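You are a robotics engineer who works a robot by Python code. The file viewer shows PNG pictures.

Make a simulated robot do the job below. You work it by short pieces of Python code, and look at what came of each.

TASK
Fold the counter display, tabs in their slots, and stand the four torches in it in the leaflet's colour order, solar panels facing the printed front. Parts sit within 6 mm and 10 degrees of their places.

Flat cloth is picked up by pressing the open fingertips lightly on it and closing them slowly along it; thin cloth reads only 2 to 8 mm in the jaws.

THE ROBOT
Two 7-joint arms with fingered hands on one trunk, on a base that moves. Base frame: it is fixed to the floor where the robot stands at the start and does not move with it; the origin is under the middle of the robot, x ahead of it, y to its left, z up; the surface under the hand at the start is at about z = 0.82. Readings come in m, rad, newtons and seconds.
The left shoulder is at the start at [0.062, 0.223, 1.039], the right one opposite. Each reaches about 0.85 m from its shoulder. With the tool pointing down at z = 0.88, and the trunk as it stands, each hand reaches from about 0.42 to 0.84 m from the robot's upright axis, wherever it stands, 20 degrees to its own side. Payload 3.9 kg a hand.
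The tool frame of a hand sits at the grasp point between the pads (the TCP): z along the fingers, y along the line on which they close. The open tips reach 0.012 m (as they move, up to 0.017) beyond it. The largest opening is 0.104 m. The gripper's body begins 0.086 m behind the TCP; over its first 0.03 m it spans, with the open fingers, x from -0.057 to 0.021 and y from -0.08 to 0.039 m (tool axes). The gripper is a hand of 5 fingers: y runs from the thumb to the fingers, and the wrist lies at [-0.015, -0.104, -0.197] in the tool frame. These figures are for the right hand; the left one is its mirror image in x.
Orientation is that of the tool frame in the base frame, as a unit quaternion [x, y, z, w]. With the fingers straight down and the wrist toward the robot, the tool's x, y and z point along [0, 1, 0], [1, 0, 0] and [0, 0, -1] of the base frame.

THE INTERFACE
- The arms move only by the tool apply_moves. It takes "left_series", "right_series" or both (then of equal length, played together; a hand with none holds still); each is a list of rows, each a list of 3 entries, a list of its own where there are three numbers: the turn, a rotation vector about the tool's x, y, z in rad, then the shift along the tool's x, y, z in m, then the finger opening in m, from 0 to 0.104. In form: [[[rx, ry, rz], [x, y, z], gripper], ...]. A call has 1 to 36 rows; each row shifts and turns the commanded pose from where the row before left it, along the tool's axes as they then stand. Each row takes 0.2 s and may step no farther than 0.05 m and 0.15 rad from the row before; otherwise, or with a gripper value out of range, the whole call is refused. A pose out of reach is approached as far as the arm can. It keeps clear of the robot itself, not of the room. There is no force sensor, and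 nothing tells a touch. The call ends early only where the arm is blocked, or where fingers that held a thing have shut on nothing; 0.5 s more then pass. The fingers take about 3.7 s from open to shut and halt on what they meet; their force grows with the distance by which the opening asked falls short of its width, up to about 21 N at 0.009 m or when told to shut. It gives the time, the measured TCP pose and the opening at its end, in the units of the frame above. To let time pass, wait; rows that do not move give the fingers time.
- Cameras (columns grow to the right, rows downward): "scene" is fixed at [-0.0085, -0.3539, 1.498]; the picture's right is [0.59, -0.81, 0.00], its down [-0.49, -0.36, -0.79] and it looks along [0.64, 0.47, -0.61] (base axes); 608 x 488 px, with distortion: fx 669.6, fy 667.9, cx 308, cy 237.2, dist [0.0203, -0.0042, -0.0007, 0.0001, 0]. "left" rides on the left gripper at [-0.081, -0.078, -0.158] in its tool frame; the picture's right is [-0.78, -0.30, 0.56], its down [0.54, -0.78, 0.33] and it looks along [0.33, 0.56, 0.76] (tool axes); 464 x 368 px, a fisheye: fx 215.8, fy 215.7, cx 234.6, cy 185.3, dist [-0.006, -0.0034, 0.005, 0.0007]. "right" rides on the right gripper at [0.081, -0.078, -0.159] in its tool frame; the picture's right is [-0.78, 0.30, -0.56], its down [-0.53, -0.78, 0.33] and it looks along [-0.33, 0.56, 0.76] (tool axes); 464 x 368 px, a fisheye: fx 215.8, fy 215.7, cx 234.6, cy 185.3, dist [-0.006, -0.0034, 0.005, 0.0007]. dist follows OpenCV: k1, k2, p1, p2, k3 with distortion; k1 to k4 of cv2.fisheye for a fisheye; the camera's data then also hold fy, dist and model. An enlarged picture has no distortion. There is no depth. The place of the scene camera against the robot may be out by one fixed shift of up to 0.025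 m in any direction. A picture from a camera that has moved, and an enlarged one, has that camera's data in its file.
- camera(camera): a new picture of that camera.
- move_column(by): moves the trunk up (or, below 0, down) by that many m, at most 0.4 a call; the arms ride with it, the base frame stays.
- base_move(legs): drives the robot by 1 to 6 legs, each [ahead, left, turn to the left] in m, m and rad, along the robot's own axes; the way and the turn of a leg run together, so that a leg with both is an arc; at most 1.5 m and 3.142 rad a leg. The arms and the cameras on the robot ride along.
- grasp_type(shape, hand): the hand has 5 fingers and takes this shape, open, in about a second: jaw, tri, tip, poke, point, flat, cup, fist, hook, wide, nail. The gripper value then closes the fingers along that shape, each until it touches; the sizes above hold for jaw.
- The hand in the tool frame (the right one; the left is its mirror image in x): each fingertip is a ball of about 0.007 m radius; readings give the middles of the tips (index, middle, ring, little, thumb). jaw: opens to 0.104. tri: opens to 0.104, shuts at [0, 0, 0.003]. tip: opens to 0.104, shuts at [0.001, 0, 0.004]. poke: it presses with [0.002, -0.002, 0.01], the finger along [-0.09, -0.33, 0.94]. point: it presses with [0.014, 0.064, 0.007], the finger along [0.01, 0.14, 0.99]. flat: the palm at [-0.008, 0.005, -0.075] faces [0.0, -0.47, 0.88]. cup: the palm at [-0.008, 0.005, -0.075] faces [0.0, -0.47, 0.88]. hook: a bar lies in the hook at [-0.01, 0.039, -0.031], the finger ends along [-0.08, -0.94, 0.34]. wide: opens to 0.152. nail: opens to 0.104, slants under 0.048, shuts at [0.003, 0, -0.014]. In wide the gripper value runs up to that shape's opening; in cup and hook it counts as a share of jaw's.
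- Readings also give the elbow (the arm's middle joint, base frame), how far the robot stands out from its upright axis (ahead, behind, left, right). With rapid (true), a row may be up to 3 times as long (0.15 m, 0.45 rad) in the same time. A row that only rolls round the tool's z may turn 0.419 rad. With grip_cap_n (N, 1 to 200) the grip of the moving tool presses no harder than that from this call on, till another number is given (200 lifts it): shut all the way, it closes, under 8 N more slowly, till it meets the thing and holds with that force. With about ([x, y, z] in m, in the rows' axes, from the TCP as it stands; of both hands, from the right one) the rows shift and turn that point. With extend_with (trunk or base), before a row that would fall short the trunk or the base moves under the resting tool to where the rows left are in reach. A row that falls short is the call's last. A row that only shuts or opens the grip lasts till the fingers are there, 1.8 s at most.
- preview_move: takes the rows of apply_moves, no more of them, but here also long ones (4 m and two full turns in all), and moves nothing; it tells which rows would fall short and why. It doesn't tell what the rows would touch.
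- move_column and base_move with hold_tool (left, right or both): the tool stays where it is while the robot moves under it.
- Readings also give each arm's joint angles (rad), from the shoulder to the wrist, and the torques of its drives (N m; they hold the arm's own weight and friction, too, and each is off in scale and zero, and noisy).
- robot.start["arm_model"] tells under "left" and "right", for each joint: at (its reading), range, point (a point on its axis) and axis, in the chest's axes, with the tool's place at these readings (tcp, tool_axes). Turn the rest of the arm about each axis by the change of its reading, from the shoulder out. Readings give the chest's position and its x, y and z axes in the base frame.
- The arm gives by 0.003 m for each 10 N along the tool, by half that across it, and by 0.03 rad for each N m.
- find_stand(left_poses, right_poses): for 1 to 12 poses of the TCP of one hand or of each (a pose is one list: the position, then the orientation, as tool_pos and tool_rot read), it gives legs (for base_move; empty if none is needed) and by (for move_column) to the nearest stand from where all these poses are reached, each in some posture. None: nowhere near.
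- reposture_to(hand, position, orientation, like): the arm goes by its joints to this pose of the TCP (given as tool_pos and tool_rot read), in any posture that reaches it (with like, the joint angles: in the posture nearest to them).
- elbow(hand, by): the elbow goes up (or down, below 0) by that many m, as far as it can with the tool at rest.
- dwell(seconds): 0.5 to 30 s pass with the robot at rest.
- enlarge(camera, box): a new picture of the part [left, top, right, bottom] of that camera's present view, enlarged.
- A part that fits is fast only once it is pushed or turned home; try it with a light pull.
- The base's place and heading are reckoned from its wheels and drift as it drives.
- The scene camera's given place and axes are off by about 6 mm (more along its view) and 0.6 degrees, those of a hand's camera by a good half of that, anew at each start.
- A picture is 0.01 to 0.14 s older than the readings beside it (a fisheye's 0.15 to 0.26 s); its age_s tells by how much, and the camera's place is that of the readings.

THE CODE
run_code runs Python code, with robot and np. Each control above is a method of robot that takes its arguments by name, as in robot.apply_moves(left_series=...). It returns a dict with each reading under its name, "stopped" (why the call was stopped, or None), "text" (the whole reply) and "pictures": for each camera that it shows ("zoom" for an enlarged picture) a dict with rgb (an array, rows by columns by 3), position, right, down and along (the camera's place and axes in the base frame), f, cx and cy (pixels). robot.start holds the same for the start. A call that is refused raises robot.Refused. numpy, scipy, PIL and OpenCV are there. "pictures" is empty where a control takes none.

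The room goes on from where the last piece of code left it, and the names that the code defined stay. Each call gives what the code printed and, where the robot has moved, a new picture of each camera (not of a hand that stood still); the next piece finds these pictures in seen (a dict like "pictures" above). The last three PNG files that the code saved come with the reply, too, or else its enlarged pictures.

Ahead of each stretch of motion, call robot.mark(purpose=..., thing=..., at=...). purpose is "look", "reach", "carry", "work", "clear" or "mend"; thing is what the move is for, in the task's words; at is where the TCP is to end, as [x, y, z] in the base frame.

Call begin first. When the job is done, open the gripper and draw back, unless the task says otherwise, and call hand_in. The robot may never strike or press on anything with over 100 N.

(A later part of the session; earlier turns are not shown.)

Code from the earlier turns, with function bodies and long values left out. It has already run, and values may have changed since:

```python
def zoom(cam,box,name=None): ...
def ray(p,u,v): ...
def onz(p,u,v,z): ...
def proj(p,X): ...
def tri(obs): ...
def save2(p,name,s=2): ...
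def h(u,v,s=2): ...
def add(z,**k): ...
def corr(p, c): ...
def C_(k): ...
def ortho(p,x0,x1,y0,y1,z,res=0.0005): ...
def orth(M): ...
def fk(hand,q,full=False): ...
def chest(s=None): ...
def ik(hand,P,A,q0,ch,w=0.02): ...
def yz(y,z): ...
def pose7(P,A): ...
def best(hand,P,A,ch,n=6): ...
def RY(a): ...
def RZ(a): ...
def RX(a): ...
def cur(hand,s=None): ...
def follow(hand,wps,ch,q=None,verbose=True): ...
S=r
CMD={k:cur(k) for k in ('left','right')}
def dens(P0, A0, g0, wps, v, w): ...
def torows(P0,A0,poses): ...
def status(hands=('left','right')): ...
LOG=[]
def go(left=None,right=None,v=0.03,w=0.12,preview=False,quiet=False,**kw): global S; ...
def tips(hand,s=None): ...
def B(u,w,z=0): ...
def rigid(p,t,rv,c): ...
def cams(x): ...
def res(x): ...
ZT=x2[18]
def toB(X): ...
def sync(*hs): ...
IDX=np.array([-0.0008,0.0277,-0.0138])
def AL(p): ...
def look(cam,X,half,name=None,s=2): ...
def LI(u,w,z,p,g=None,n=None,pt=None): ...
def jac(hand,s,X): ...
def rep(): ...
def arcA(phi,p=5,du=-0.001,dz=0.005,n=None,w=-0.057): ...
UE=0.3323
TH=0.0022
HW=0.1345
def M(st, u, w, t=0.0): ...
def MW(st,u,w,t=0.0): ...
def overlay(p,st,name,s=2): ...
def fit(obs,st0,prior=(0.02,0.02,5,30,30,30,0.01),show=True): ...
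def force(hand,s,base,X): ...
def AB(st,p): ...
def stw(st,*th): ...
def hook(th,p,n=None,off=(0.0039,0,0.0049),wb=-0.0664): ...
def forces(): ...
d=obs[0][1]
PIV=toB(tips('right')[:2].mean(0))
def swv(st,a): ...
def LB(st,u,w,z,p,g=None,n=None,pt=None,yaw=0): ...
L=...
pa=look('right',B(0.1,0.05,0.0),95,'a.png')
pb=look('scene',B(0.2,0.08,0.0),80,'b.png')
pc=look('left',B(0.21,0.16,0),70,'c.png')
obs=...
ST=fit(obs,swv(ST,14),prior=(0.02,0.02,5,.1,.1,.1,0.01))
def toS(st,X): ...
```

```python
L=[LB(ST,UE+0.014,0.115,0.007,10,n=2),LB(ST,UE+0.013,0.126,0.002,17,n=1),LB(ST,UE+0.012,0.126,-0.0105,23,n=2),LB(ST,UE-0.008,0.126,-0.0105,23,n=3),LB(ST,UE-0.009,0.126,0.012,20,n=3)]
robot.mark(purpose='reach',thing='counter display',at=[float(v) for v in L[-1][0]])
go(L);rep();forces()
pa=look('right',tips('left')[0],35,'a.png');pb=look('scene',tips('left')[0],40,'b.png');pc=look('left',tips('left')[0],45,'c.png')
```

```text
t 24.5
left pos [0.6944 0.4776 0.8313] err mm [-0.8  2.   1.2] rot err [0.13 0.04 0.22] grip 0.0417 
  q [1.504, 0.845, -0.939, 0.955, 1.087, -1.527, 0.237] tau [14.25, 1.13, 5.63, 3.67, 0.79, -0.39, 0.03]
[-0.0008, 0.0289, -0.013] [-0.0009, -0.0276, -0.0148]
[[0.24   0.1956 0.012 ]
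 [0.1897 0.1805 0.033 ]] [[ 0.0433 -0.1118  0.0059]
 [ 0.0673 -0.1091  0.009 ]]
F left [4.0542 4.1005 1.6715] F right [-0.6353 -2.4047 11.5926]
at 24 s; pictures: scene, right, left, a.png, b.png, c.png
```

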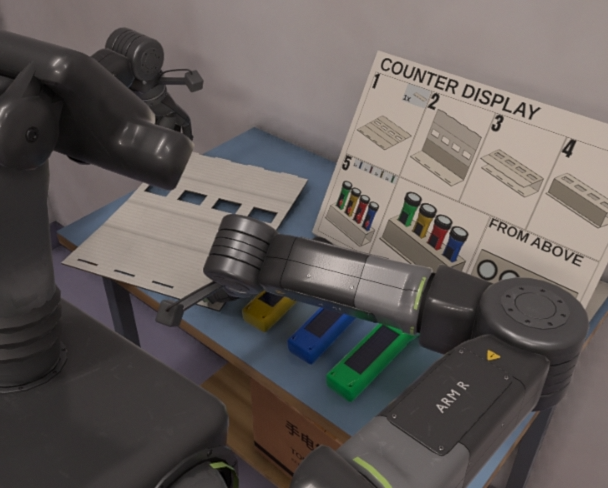

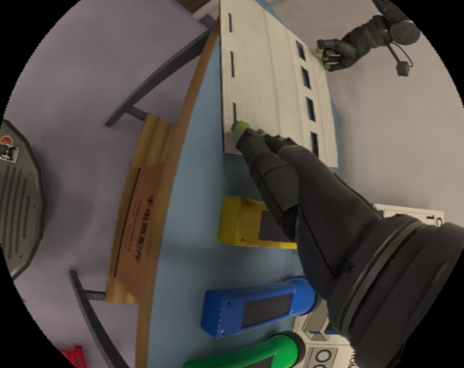

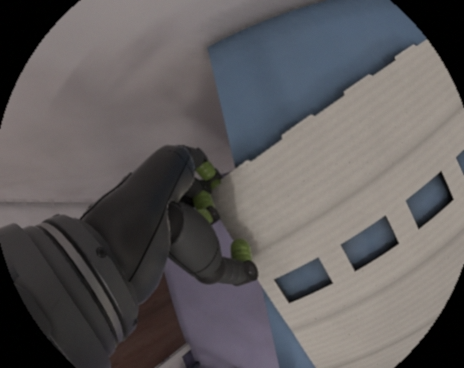

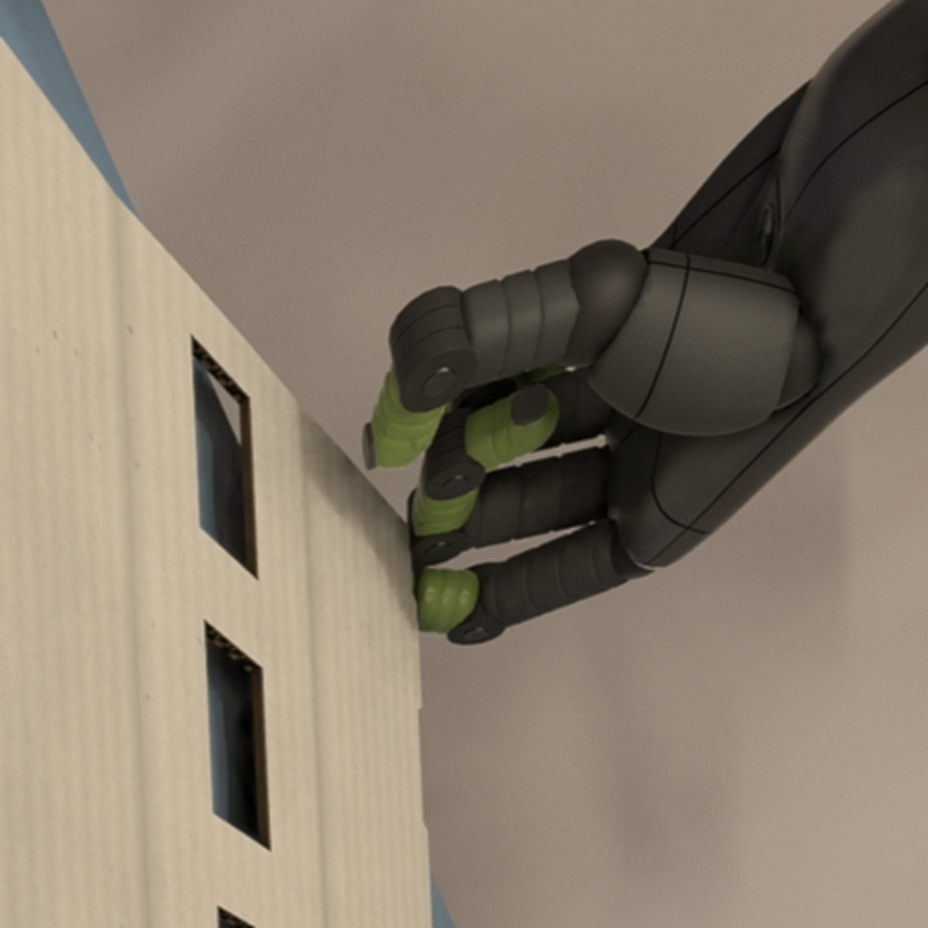

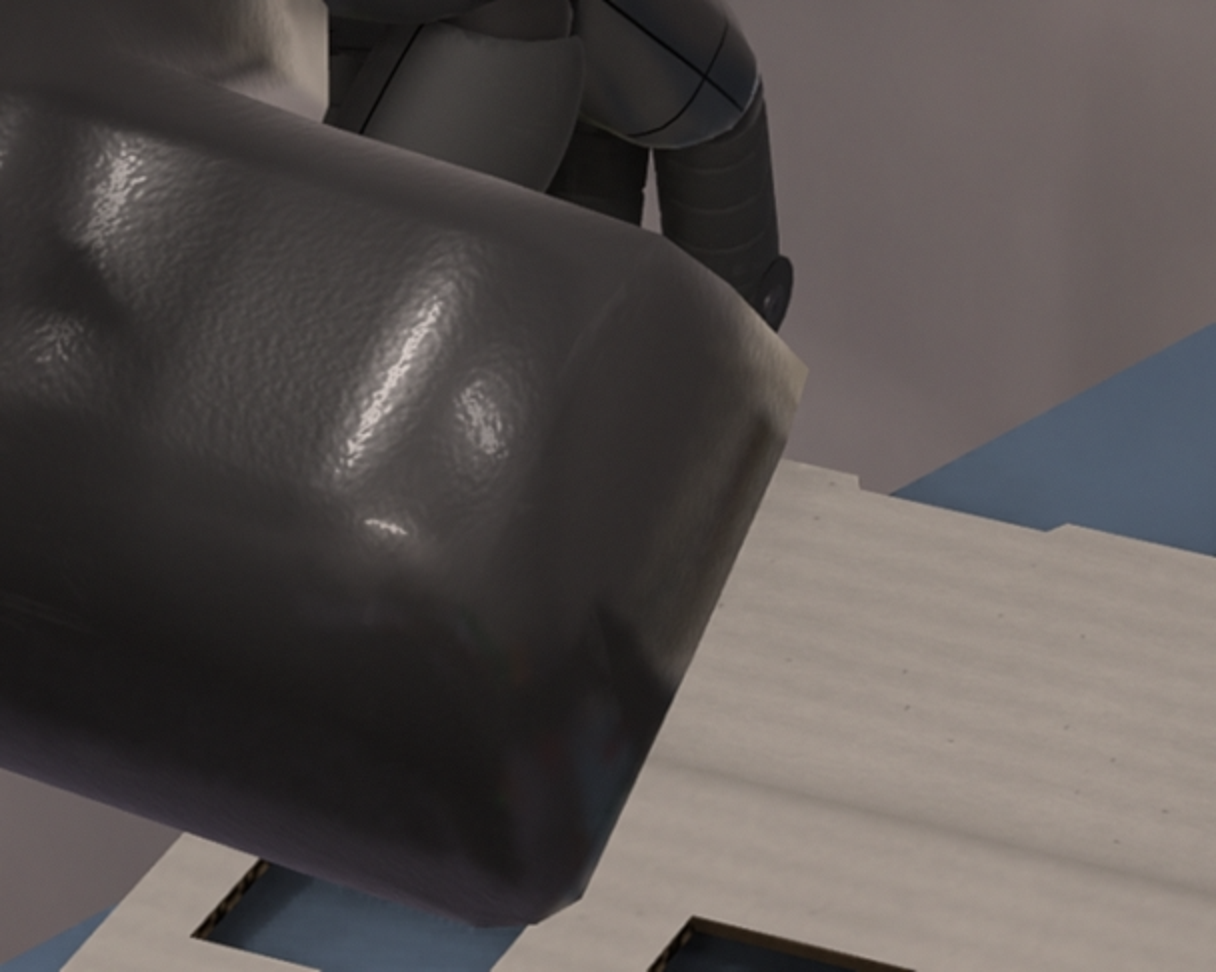

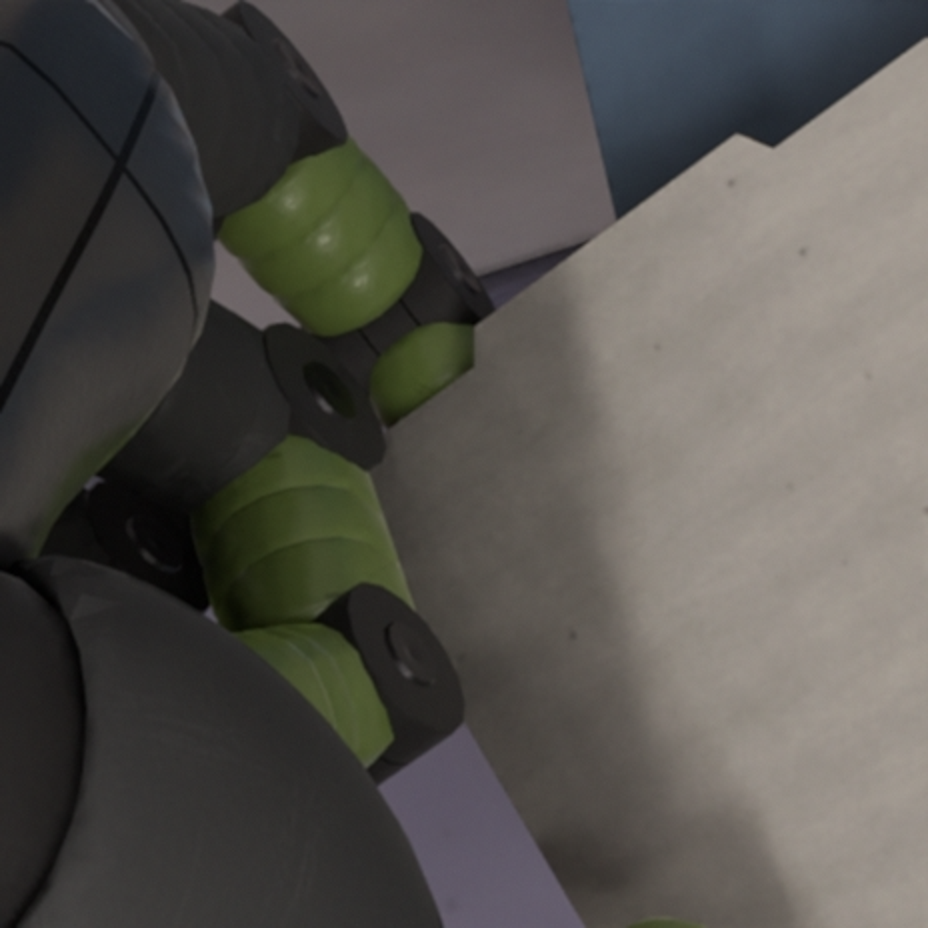

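```python
def toT(hand,X):
    P,A=cur(hand);return (np.array(X)-P)@A
obs=[(pa,dict(h1NL=(191,335),h1FL=(251,398),h1FR=(259,580),h1NR=(198,527),h2NL=(204,620),h2FL=(264,668),h2FR=(271,851),h2NR=(212,812))),(pb,dict(h1NL=(189,937),h2FL=(693,915)))]
pd=look('right',B(0.1,0.05,0.0),95,'a.png');pe=look('scene',B(0.2,0.0,0.0),90,'b.png')
ST=fit(obs,stw(ST,3,2,1),prior=(0.003,0.003,2,3,3,1,0.01))
for nm,a,b in [('iPIP',(474,632),(298,70)),('mPIP',(438,549),(330,392)),('mDIP',(456,483),(409,654))]:
    X,e=tri([(pa,*h(*a)),(pc,*h(*b))]);print(nm,toT('left',X),toS(ST,X),e)
P,A=cur('left')
def onplane(p,uv,X0,n):
    o,d=ray(p,*h(*uv));return o+d*((X0-o)@n)/(d@n)
for xx in (-0.008,-0.01,-0.012):
    X=onplane(pc,(462,270),P+A[:,0]*xx,A[:,0]);print('iDIP',toT('left',X),toS(ST,X))
X=onplane(pa,(440,381),P+A[:,0]*-0.014,A[:,0]);print('tIP',toT('left',X))
print(toS(ST,MW(ST,UE,HW)),toS(ST,tips('left')))
overlay(pd,ST,'a.png');overlay(pe,ST,'b.png');overlay(pc,ST,'c.png')
```

```text
state [-0.036  -0.0182 16.9923  2.0983  4.4544  1.     -0.0001] +- [0.0018 0.0015 0.3982 1.0254 1.3374 1.     0.01  ] res mm [0.1 0.1 0.  0.4 0.1 0.3 0.  0.2 0.3 0.3]
iPIP [-0.0095  0.0577 -0.0383] [0.3621 0.1148 0.026 ] [0.0004965632875773939, 0.0004965632875773922]
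mPIP [ 0.0038  0.0346 -0.0269] [0.3366 0.1283 0.0231] [0.000427061718546137, 0.00042706171854629913]
mDIP [ 0.0025  0.0057 -0.0283] [0.3099 0.1272 0.0343] [0.0003610000796627365, 0.000361000079662871]
iDIP [-0.008   0.0462 -0.0166] [0.3439 0.1165 0.0094]
iDIP [-0.01    0.0428 -0.0205] [0.342  0.1145 0.0143]
iDIP [-0.012   0.0393 -0.0245] [0.3401 0.1125 0.0192]
tIP [-0.014  -0.0579 -0.0176]
[0.3309 0.1345 0.0217] [[0.3264 0.1238 0.012 ]
 [0.307  0.1336 0.0554]
 [0.3074 0.15   0.0634]
 [0.308  0.1611 0.0698]
 [0.274  0.1241 0.033 ]]
at 24 s; pictures: a.png, b.png, c.png
```

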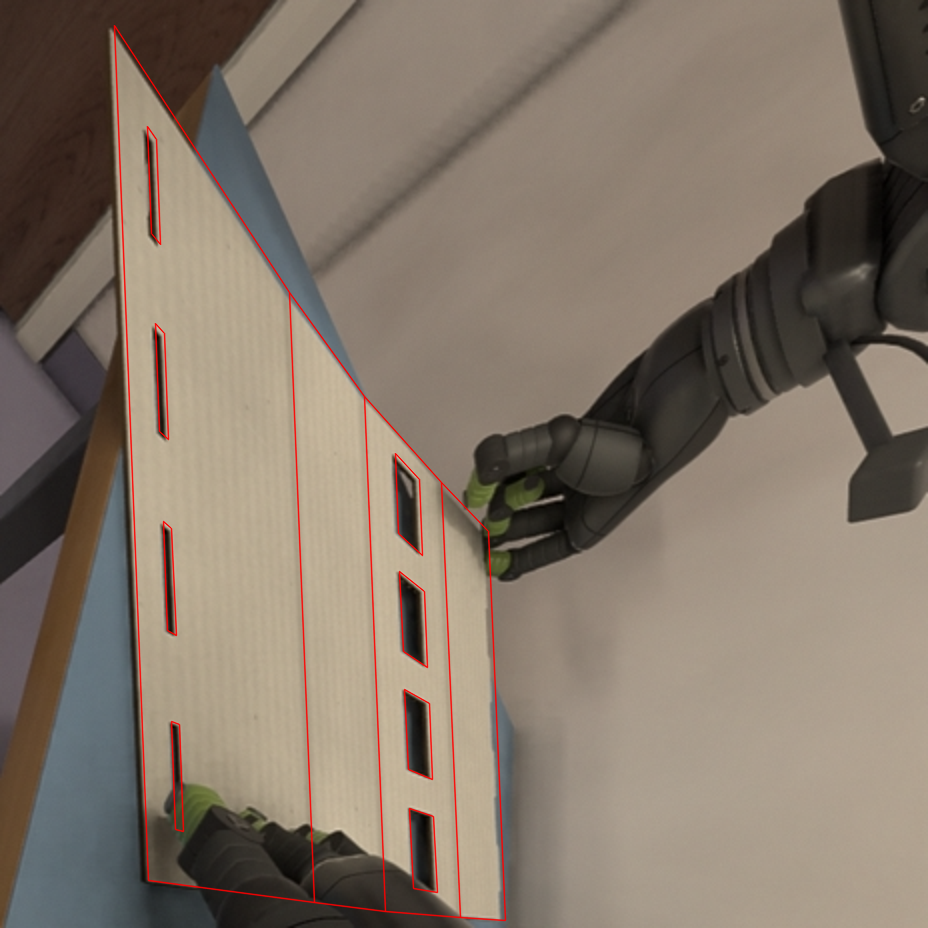

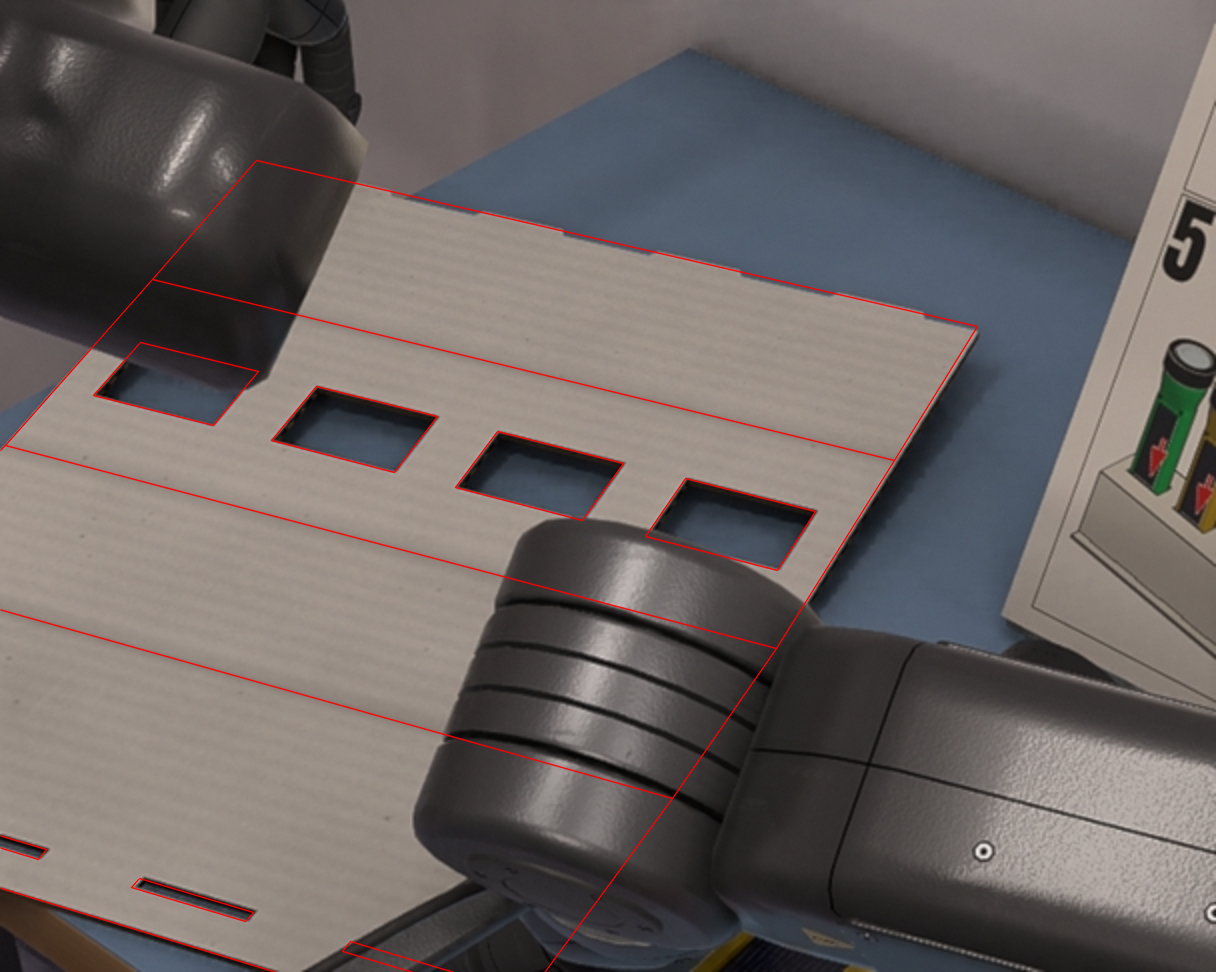

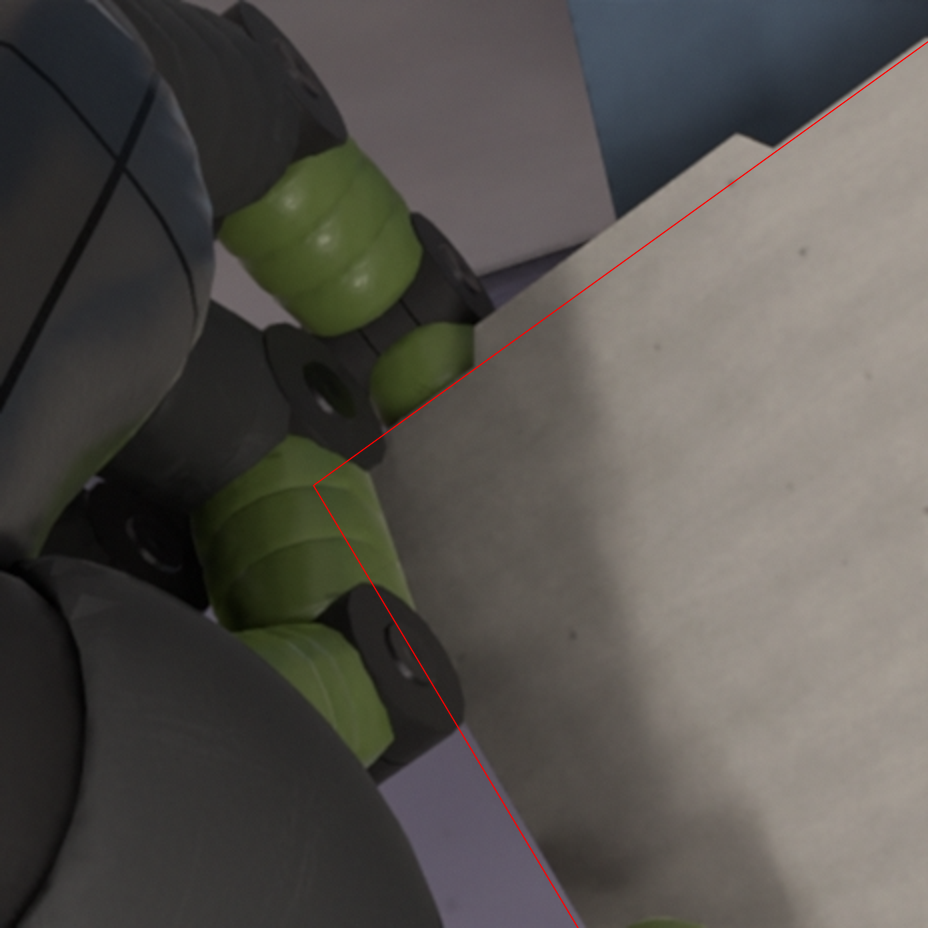

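```python
def PAN(st,u,w,t,p,g=None,n=None,pt=None,yaw=0):
    pt=IDX if pt is None else np.array(pt)
    A=RZ(yaw)@AB(st,p);r=(MW(st,u,w,t)-A@pt,A,g)
    return r+(n,) if n else r
def notch(th,p,n):
    rho=np.radians(sum(th)+p);s_=(0.008-0.0087*np.cos(rho))/np.sin(rho)+0.003
    return PAN(stw(ST,*th),UE-s_,0.1235,0.009,p,n=n)
L=[notch(t,p,1) for t,p in [((6,7,2),18),((11,9,3),16),((16,11,3.5),14),((22,13,4),11),((28,14,4.5),8),((34,15,5),5),((40,16,5),2)]]
print(toS(ST,CMD['left'][0]+CMD['left'][1]@IDX),toS(ST,notch(ST[3:6],20,1)[0]+AB(ST,20)@IDX))
robot.mark(purpose='work',thing='counter display',at=[float(v) for v in L[-1][0]])
go(L);rep();forces()
pa=look('right',B(0.14,0.05,0.05),100,'a.png');pb=look('scene',B(0.16,0.02,0.07),90,'b.png');pc=look('left',tips('left')[0],45,'c.png')
```

```text
[0.3259 0.1216 0.012 ] [0.3285 0.1235 0.0123]
t 26.4
left pos [0.6166 0.4583 0.9775] err mm [-2.1  0.7  1.5] rot err [0.17 0.06 0.3 ] grip 0.0418 
  q [1.548, 1.189, -0.819, 1.648, 1.15, -1.627, 0.55] tau [10.05, 0.58, 6.39, 2.16, 0.82, 0.3, 0.0]
[-0.0008, 0.0289, -0.013] [-0.0009, -0.0276, -0.0148]
[[0.1609 0.1724 0.1679]
 [0.1071 0.1555 0.1717]] [[ 0.0451 -0.1101  0.0044]
 [ 0.0699 -0.1098  0.0064]]
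F left [-1.4672  2.2007  6.6183] F right [ 0.6915 -0.9583  8.9562]
at 26 s; pictures: scene, left, a.png, b.png, c.png
```

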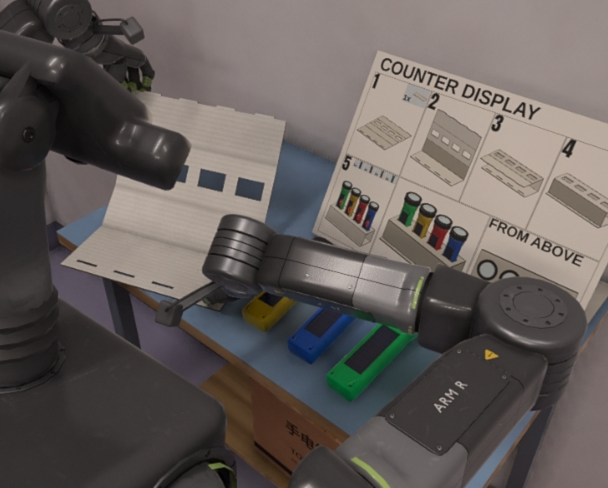

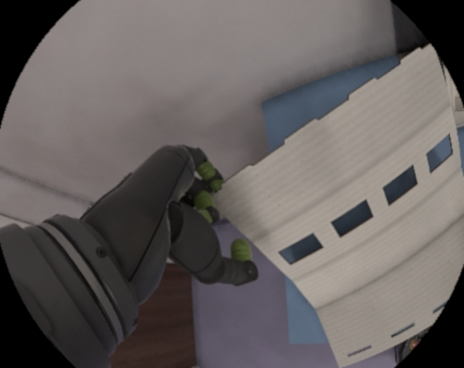

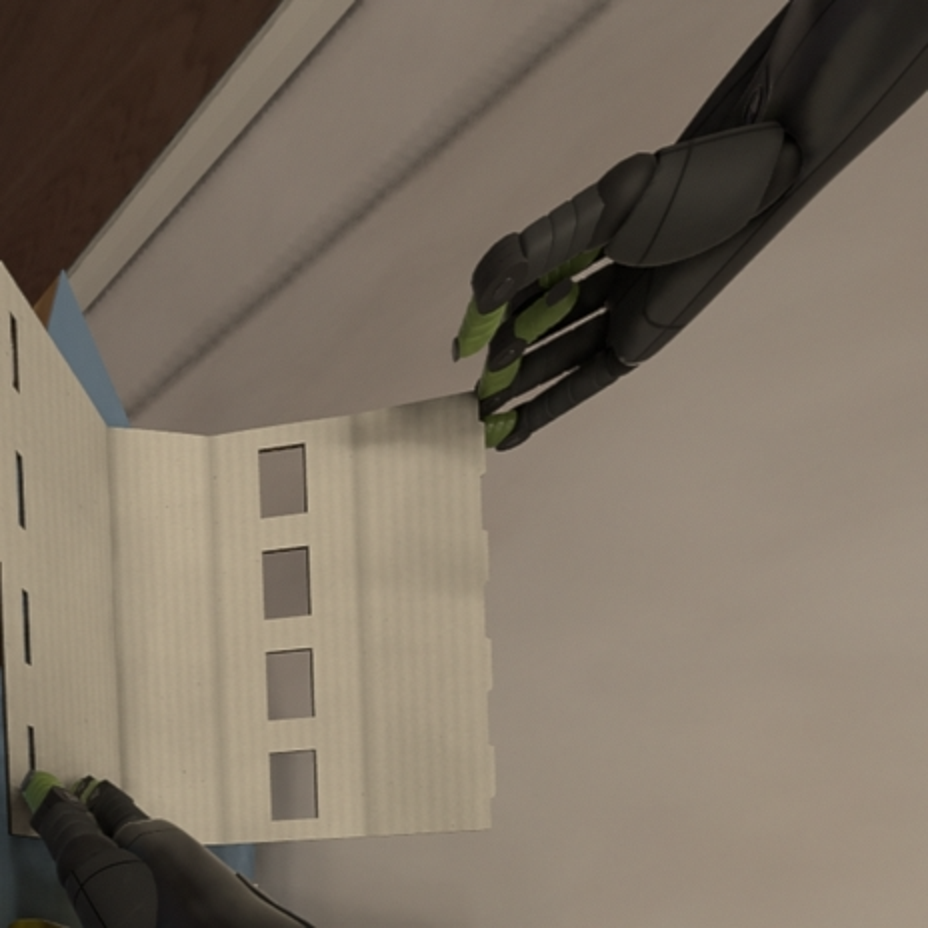

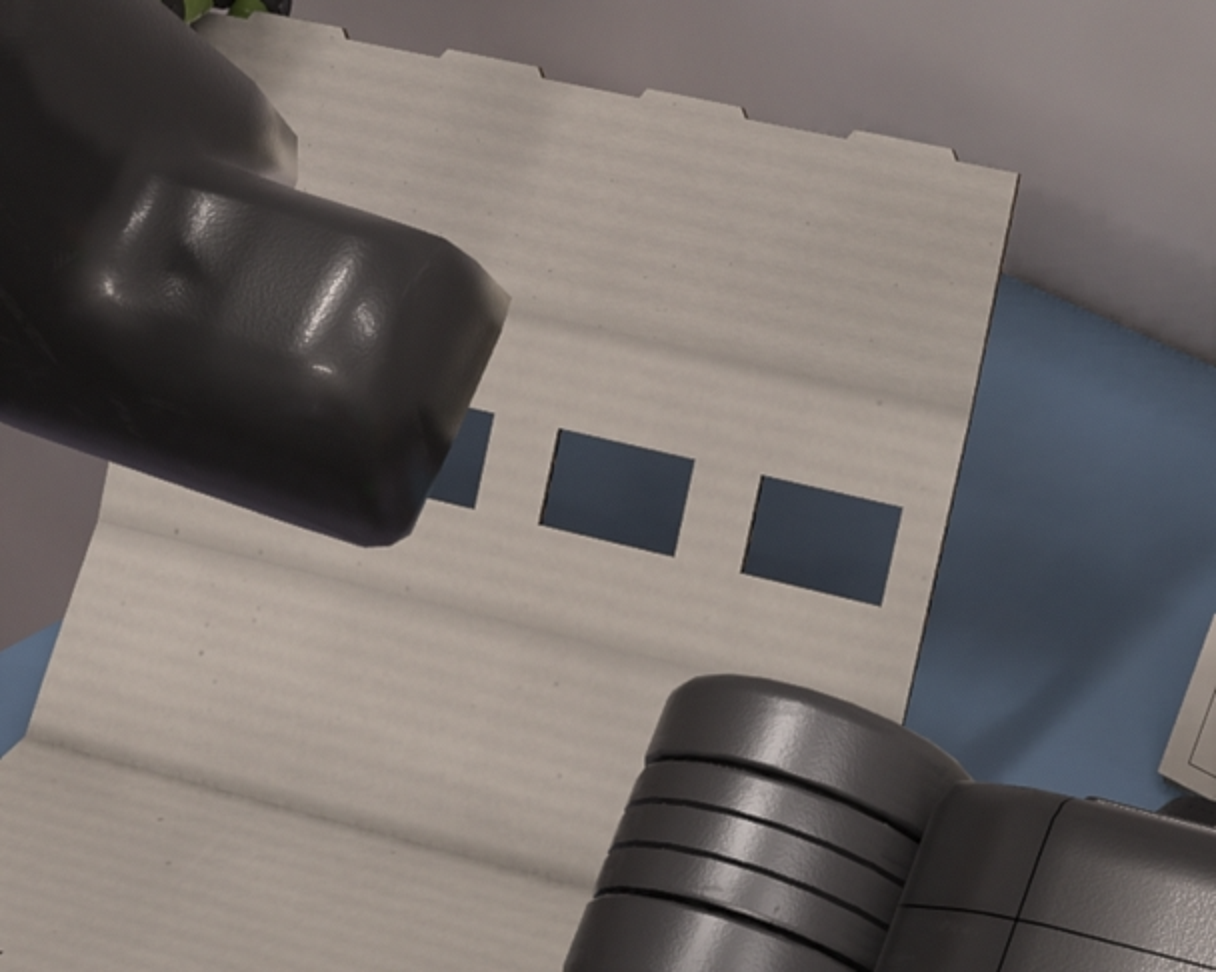

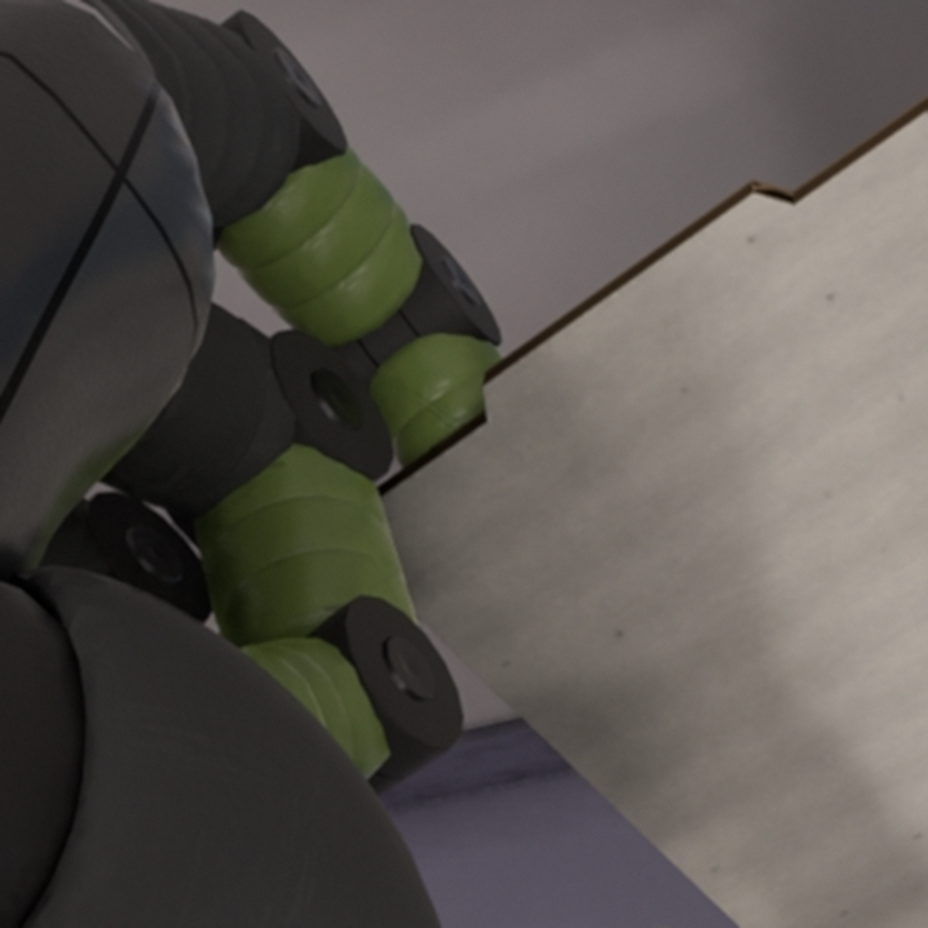

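```python
obs=[(pa,dict(h1NL=(258,449),h1FL=(305,443),h1FR=(308,514),h1NR=(261,518),h2NL=(262,550),h2FL=(309,546),h2FR=(312,616),h2NR=(265,619),h3NL=(265,651),h3FL=(312,648),h3FR=(316,717),h3NR=(268,720),h4NL=(269,752),h4FL=(316,749),h4FR=(319,819),h4NR=(272,820),cFR=(490,828),cFL=(476,391),k2L=(211,436),k1L=(108,426))),
(pb,dict(cFR=(1016,173),h3NL=(538,525),h3FL=(559,428),h3FR=(695,459),h3NR=(675,557),h4NL=(740,573),h4FL=(761,474),h4FR=(902,507),h4NR=(881,606),k2L=(98,520),k1L=(27,736)))]
ST=fit(obs,stw(ST,40,16,5),prior=(0.002,0.002,2,30,30,30,0.3))
print(toT('left',MW(ST,UE,HW)))
print(jac('left',S,tips('left')[0]).T)
for l in LOG: print(l['left_joint angles'],l['left_joint torques'])
```

```text
state [-0.0362 -0.0186 17.512  41.4389 12.7996  3.1777 -0.1155] +- [0.0008 0.0007 0.1376 0.6251 0.9016 1.0301 0.2552] res mm [0.8 0.2 0.9 0.3 0.8 0.3 1.1 0.2 1.1 0.2 1.  0.4 0.7 0.2 1.1 0.2 0.7 0.3 0.9 0.4 0.7 0.6 0.1 0.2 0.5 0.4 0.3 0.2 0.3 0.3 0.6]
[ 0.0108  0.0288 -0.0205]
[[ 0.0407 -0.2276  0.0202 -0.0491 -0.0539  0.1805  0.0135]
 [ 0.0006  0.5033  0.0239 -0.2997 -0.2135 -0.0766 -0.001 ]
 [ 0.5056  0.0466  0.3843  0.0633 -0.0586  0.1153  0.0091]]
[1.566, 0.552, -0.988, 1.031, 0.983, -1.346, 0.309] [17.54, 1.36, 6.13, 2.87, -0.23, 0.57, 0.05]
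[1.473, 0.576, -1.023, 1.042, 0.974, -1.208, 0.326] [16.25, 1.51, 6.0, 2.96, -0.23, 0.56, 0.05]
[1.464, 0.625, -1.011, 1.147, 0.972, -1.255, 0.37] [17.22, 2.28, 6.72, 3.2, -0.2, 0.58, 0.05]
[1.473, 0.492, -1.035, 1.087, 0.911, -1.276, 0.445] [14.86, 1.14, 5.2, 3.05, -0.02, 0.32, 0.04]
[1.459, 0.52, -1.031, 1.157, 0.908, -1.3, 0.478] [13.32, 1.83, 4.47, 2.7, 0.42, -0.97, -0.1]
[1.532, 0.508, -1.051, 1.121, 0.969, -1.384, 0.457] [15.91, -0.01, 5.47, 3.64, 0.74, -0.88, 0.02]
[1.682, 0.522, -0.986, 1.192, 1.059, -1.665, 0.471] [17.36, 0.9, 6.53, 2.47, -0.17, 0.36, 0.03]
[1.351, 0.955, -0.941, 1.269, 0.991, -1.236, 0.468] [11.66, 4.92, 6.28, 2.59, 0.1, -0.22, -0.06]
[1.504, 0.845, -0.939, 0.955, 1.087, -1.527, 0.237] [14.25, 1.13, 5.63, 3.67, 0.79, -0.39, 0.03]
[1.548, 1.189, -0.819, 1.648, 1.15, -1.627, 0.55] [10.05, 0.58, 6.39, 2.16, 0.82, 0.3, 0.0]
at 26 s; pictures: none, as the robot has not moved
```

```python
def notch(th,p,n,ex=0.002):
    rho=np.radians(sum(th)+p);s_=(0.008-0.0087*np.cos(rho))/np.sin(rho)+ex
    return PAN(stw(ST,*th),UE-s_,0.1235,0.009,p,n=n)
print(toS(ST,CMD['left'][0]+CMD['left'][1]@IDX),toS(ST,notch(ST[3:6],2,1)[0]+AB(ST,2)@IDX))
L=[notch(t,p,1) for t,p in [((41,19,3),1),((41,26,3),-1),((41,34,3),-4),((41,42,3),-8),((41,50,3),-12),((41,57,3),-16)]]
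robot.mark(purpose='work',thing='counter display',at=[float(v) for v in L[-1][0]])
go(L);rep();forces()
pa=look('right',B(0.12,0.05,0.07),110,'a.png');pb=look('scene',B(0.12,0.0,0.09),90,'b.png');pc=look('left',tips('left')[0],45,'c.png')
```

```text
[0.246  0.1216 0.1672] [0.2495 0.1235 0.1658]
t 28.1
left pos [0.5204 0.4313 0.9951] err mm [-2.3 -2.6  1.7] rot err [ 0.23 -0.38  0.21] grip 0.0385 
  q [1.386, 1.676, -0.757, 2.244, 1.164, -1.281, 0.883] tau [3.04, 4.53, 5.39, -0.58, -0.08, 0.42, 0.03]
[-0.0013, 0.024, -0.0151] [-0.0009, -0.0276, -0.0148]
[[0.0561 0.1375 0.1948]
 [0.0089 0.1228 0.1799]] [[ 0.0433 -0.1122  0.0066]
 [ 0.0696 -0.1121  0.0064]]
F left [-12.967   -4.8044  10.5496] F right [-0.3264 -2.0621 10.7571]
at 28 s; pictures: scene, left, a.png, b.png, c.png
```

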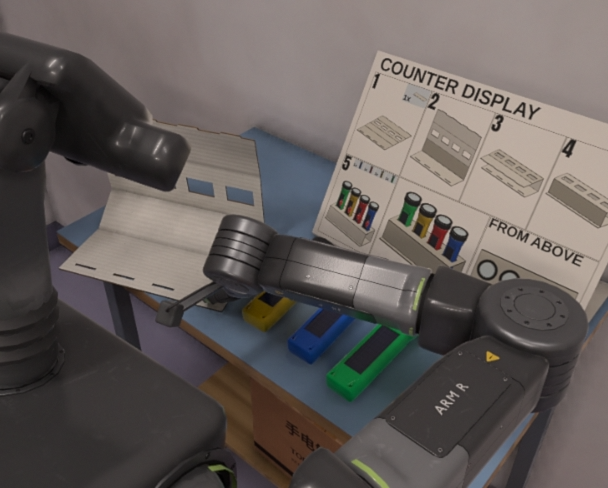

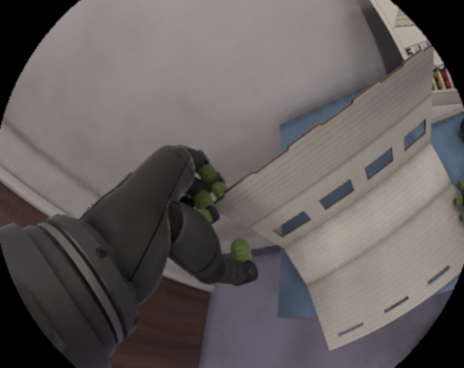

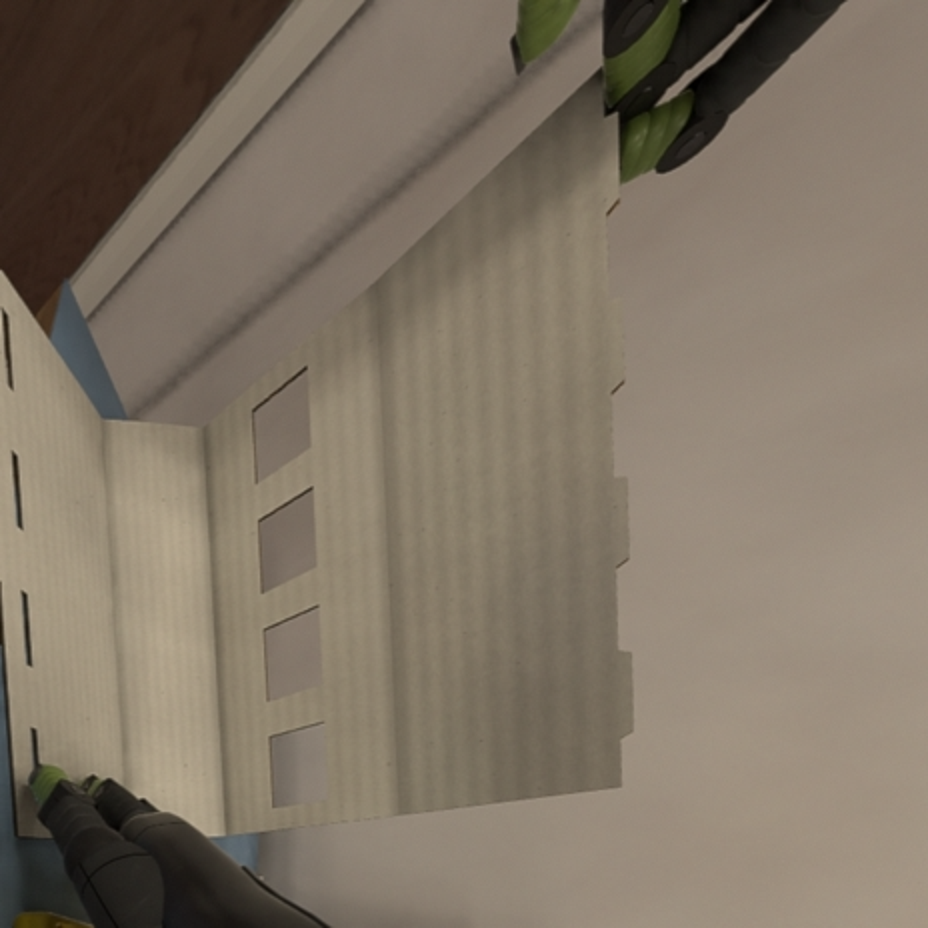

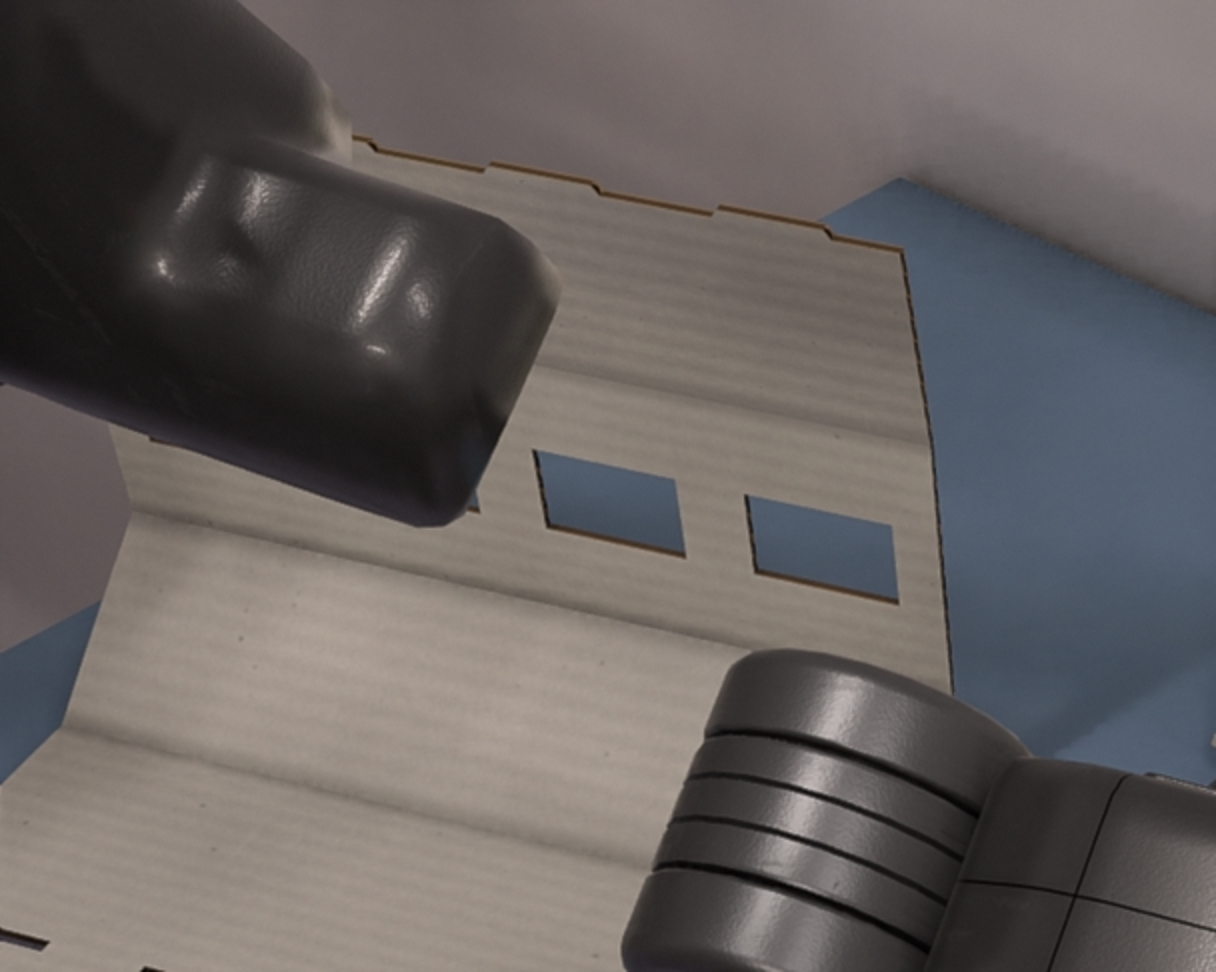

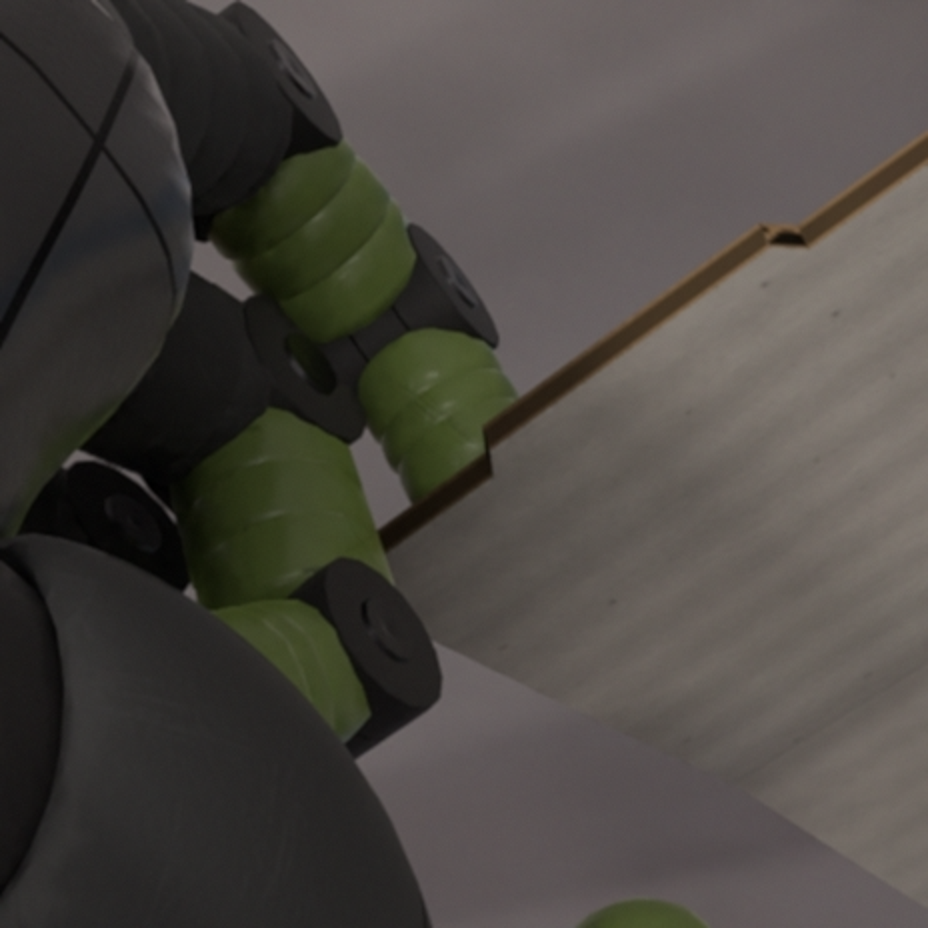

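```python
obs=[(pa,dict(h1NL=(251,408),h1FL=(307,365),h1FR=(311,446),h1NR=(255,485),h2NL=(257,519),h2FL=(313,486),h2FR=(317,567),h2NR=(261,594),h3NL=(263,629),h3FL=(319,604),h3FR=(323,684),h3NR=(267,702),h4NL=(269,736),h4FL=(325,721),h4FR=(328,799),h4NR=(273,808),cFR=(621,787),k2L=(204,426),k1L=(103,418))),
(pb,dict(cFR=(899,253),h3NL=(546,528),h3FL=(532,449),h3FR=(676,479),h3NR=(687,559),h4NL=(753,573),h4FL=(743,494),h4FR=(892,526),h4NR=(899,605),k2L=(131,511),k1L=(61,728)))]
ST=fit(obs,stw(ST,41,57,3),prior=(0.002,0.002,2,30,30,30,0.3));STL=ST.copy()
A=AB(ST,-10)
L=[PAN(stw(ST,*(ST[3:6]-[3,5,2])),UE-0.002,0.1235,0.009,-12,n=2),PAN(stw(ST,*(ST[3:6]-[7,12,3])),UE+0.003,0.1235,0.010,-6,n=2),PAN(stw(ST,*(ST[3:6]-[8,14,3])),UE+0.03,0.11,0.016,0,n=2)]
robot.mark(purpose='clear',thing='counter display',at=[float(v) for v in L[-1][0]])
go(L);rep()
pa=look('right',B(0.12,0.05,0.07),110,'a.png');pb=look('scene',B(0.12,0.0,0.09),90,'b.png')
```

```text
state [-0.0394 -0.0243 19.6586 40.0134 54.9512  6.2363 -0.1903] +- [0.0008 0.0007 0.1688 0.5831 0.7196 0.9231 0.2588] res mm [1.  0.2 0.3 0.8 0.8 0.3 0.5 0.6 0.5 0.4 0.5 0.4 0.4 0.5 0.2 0.2 0.4 0.7 1.1 0.1 0.  0.1 0.6 0.4 0.3 0.2 0.4 0.2 0.6 0.1]
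t 29.9
left pos [0.5932 0.4434 1.0204] err mm [-2.2  1.1 -0.6] rot err [-0.05  0.32  0.  ] grip 0.0408 
  q [1.618, 1.185, -0.77, 1.733, 1.15, -1.756, 0.632] tau [9.52, 2.37, 6.68, 1.33, -0.52, 0.64, 0.07]
[-0.0009, 0.0274, -0.0141] [-0.0009, -0.0276, -0.0148]
[[0.1361 0.1569 0.2127]
 [0.0843 0.1384 0.2138]] [[ 0.0434 -0.1083  0.0058]
 [ 0.0685 -0.1083  0.0051]]
at 30 s; pictures: scene, left, a.png, b.png
```

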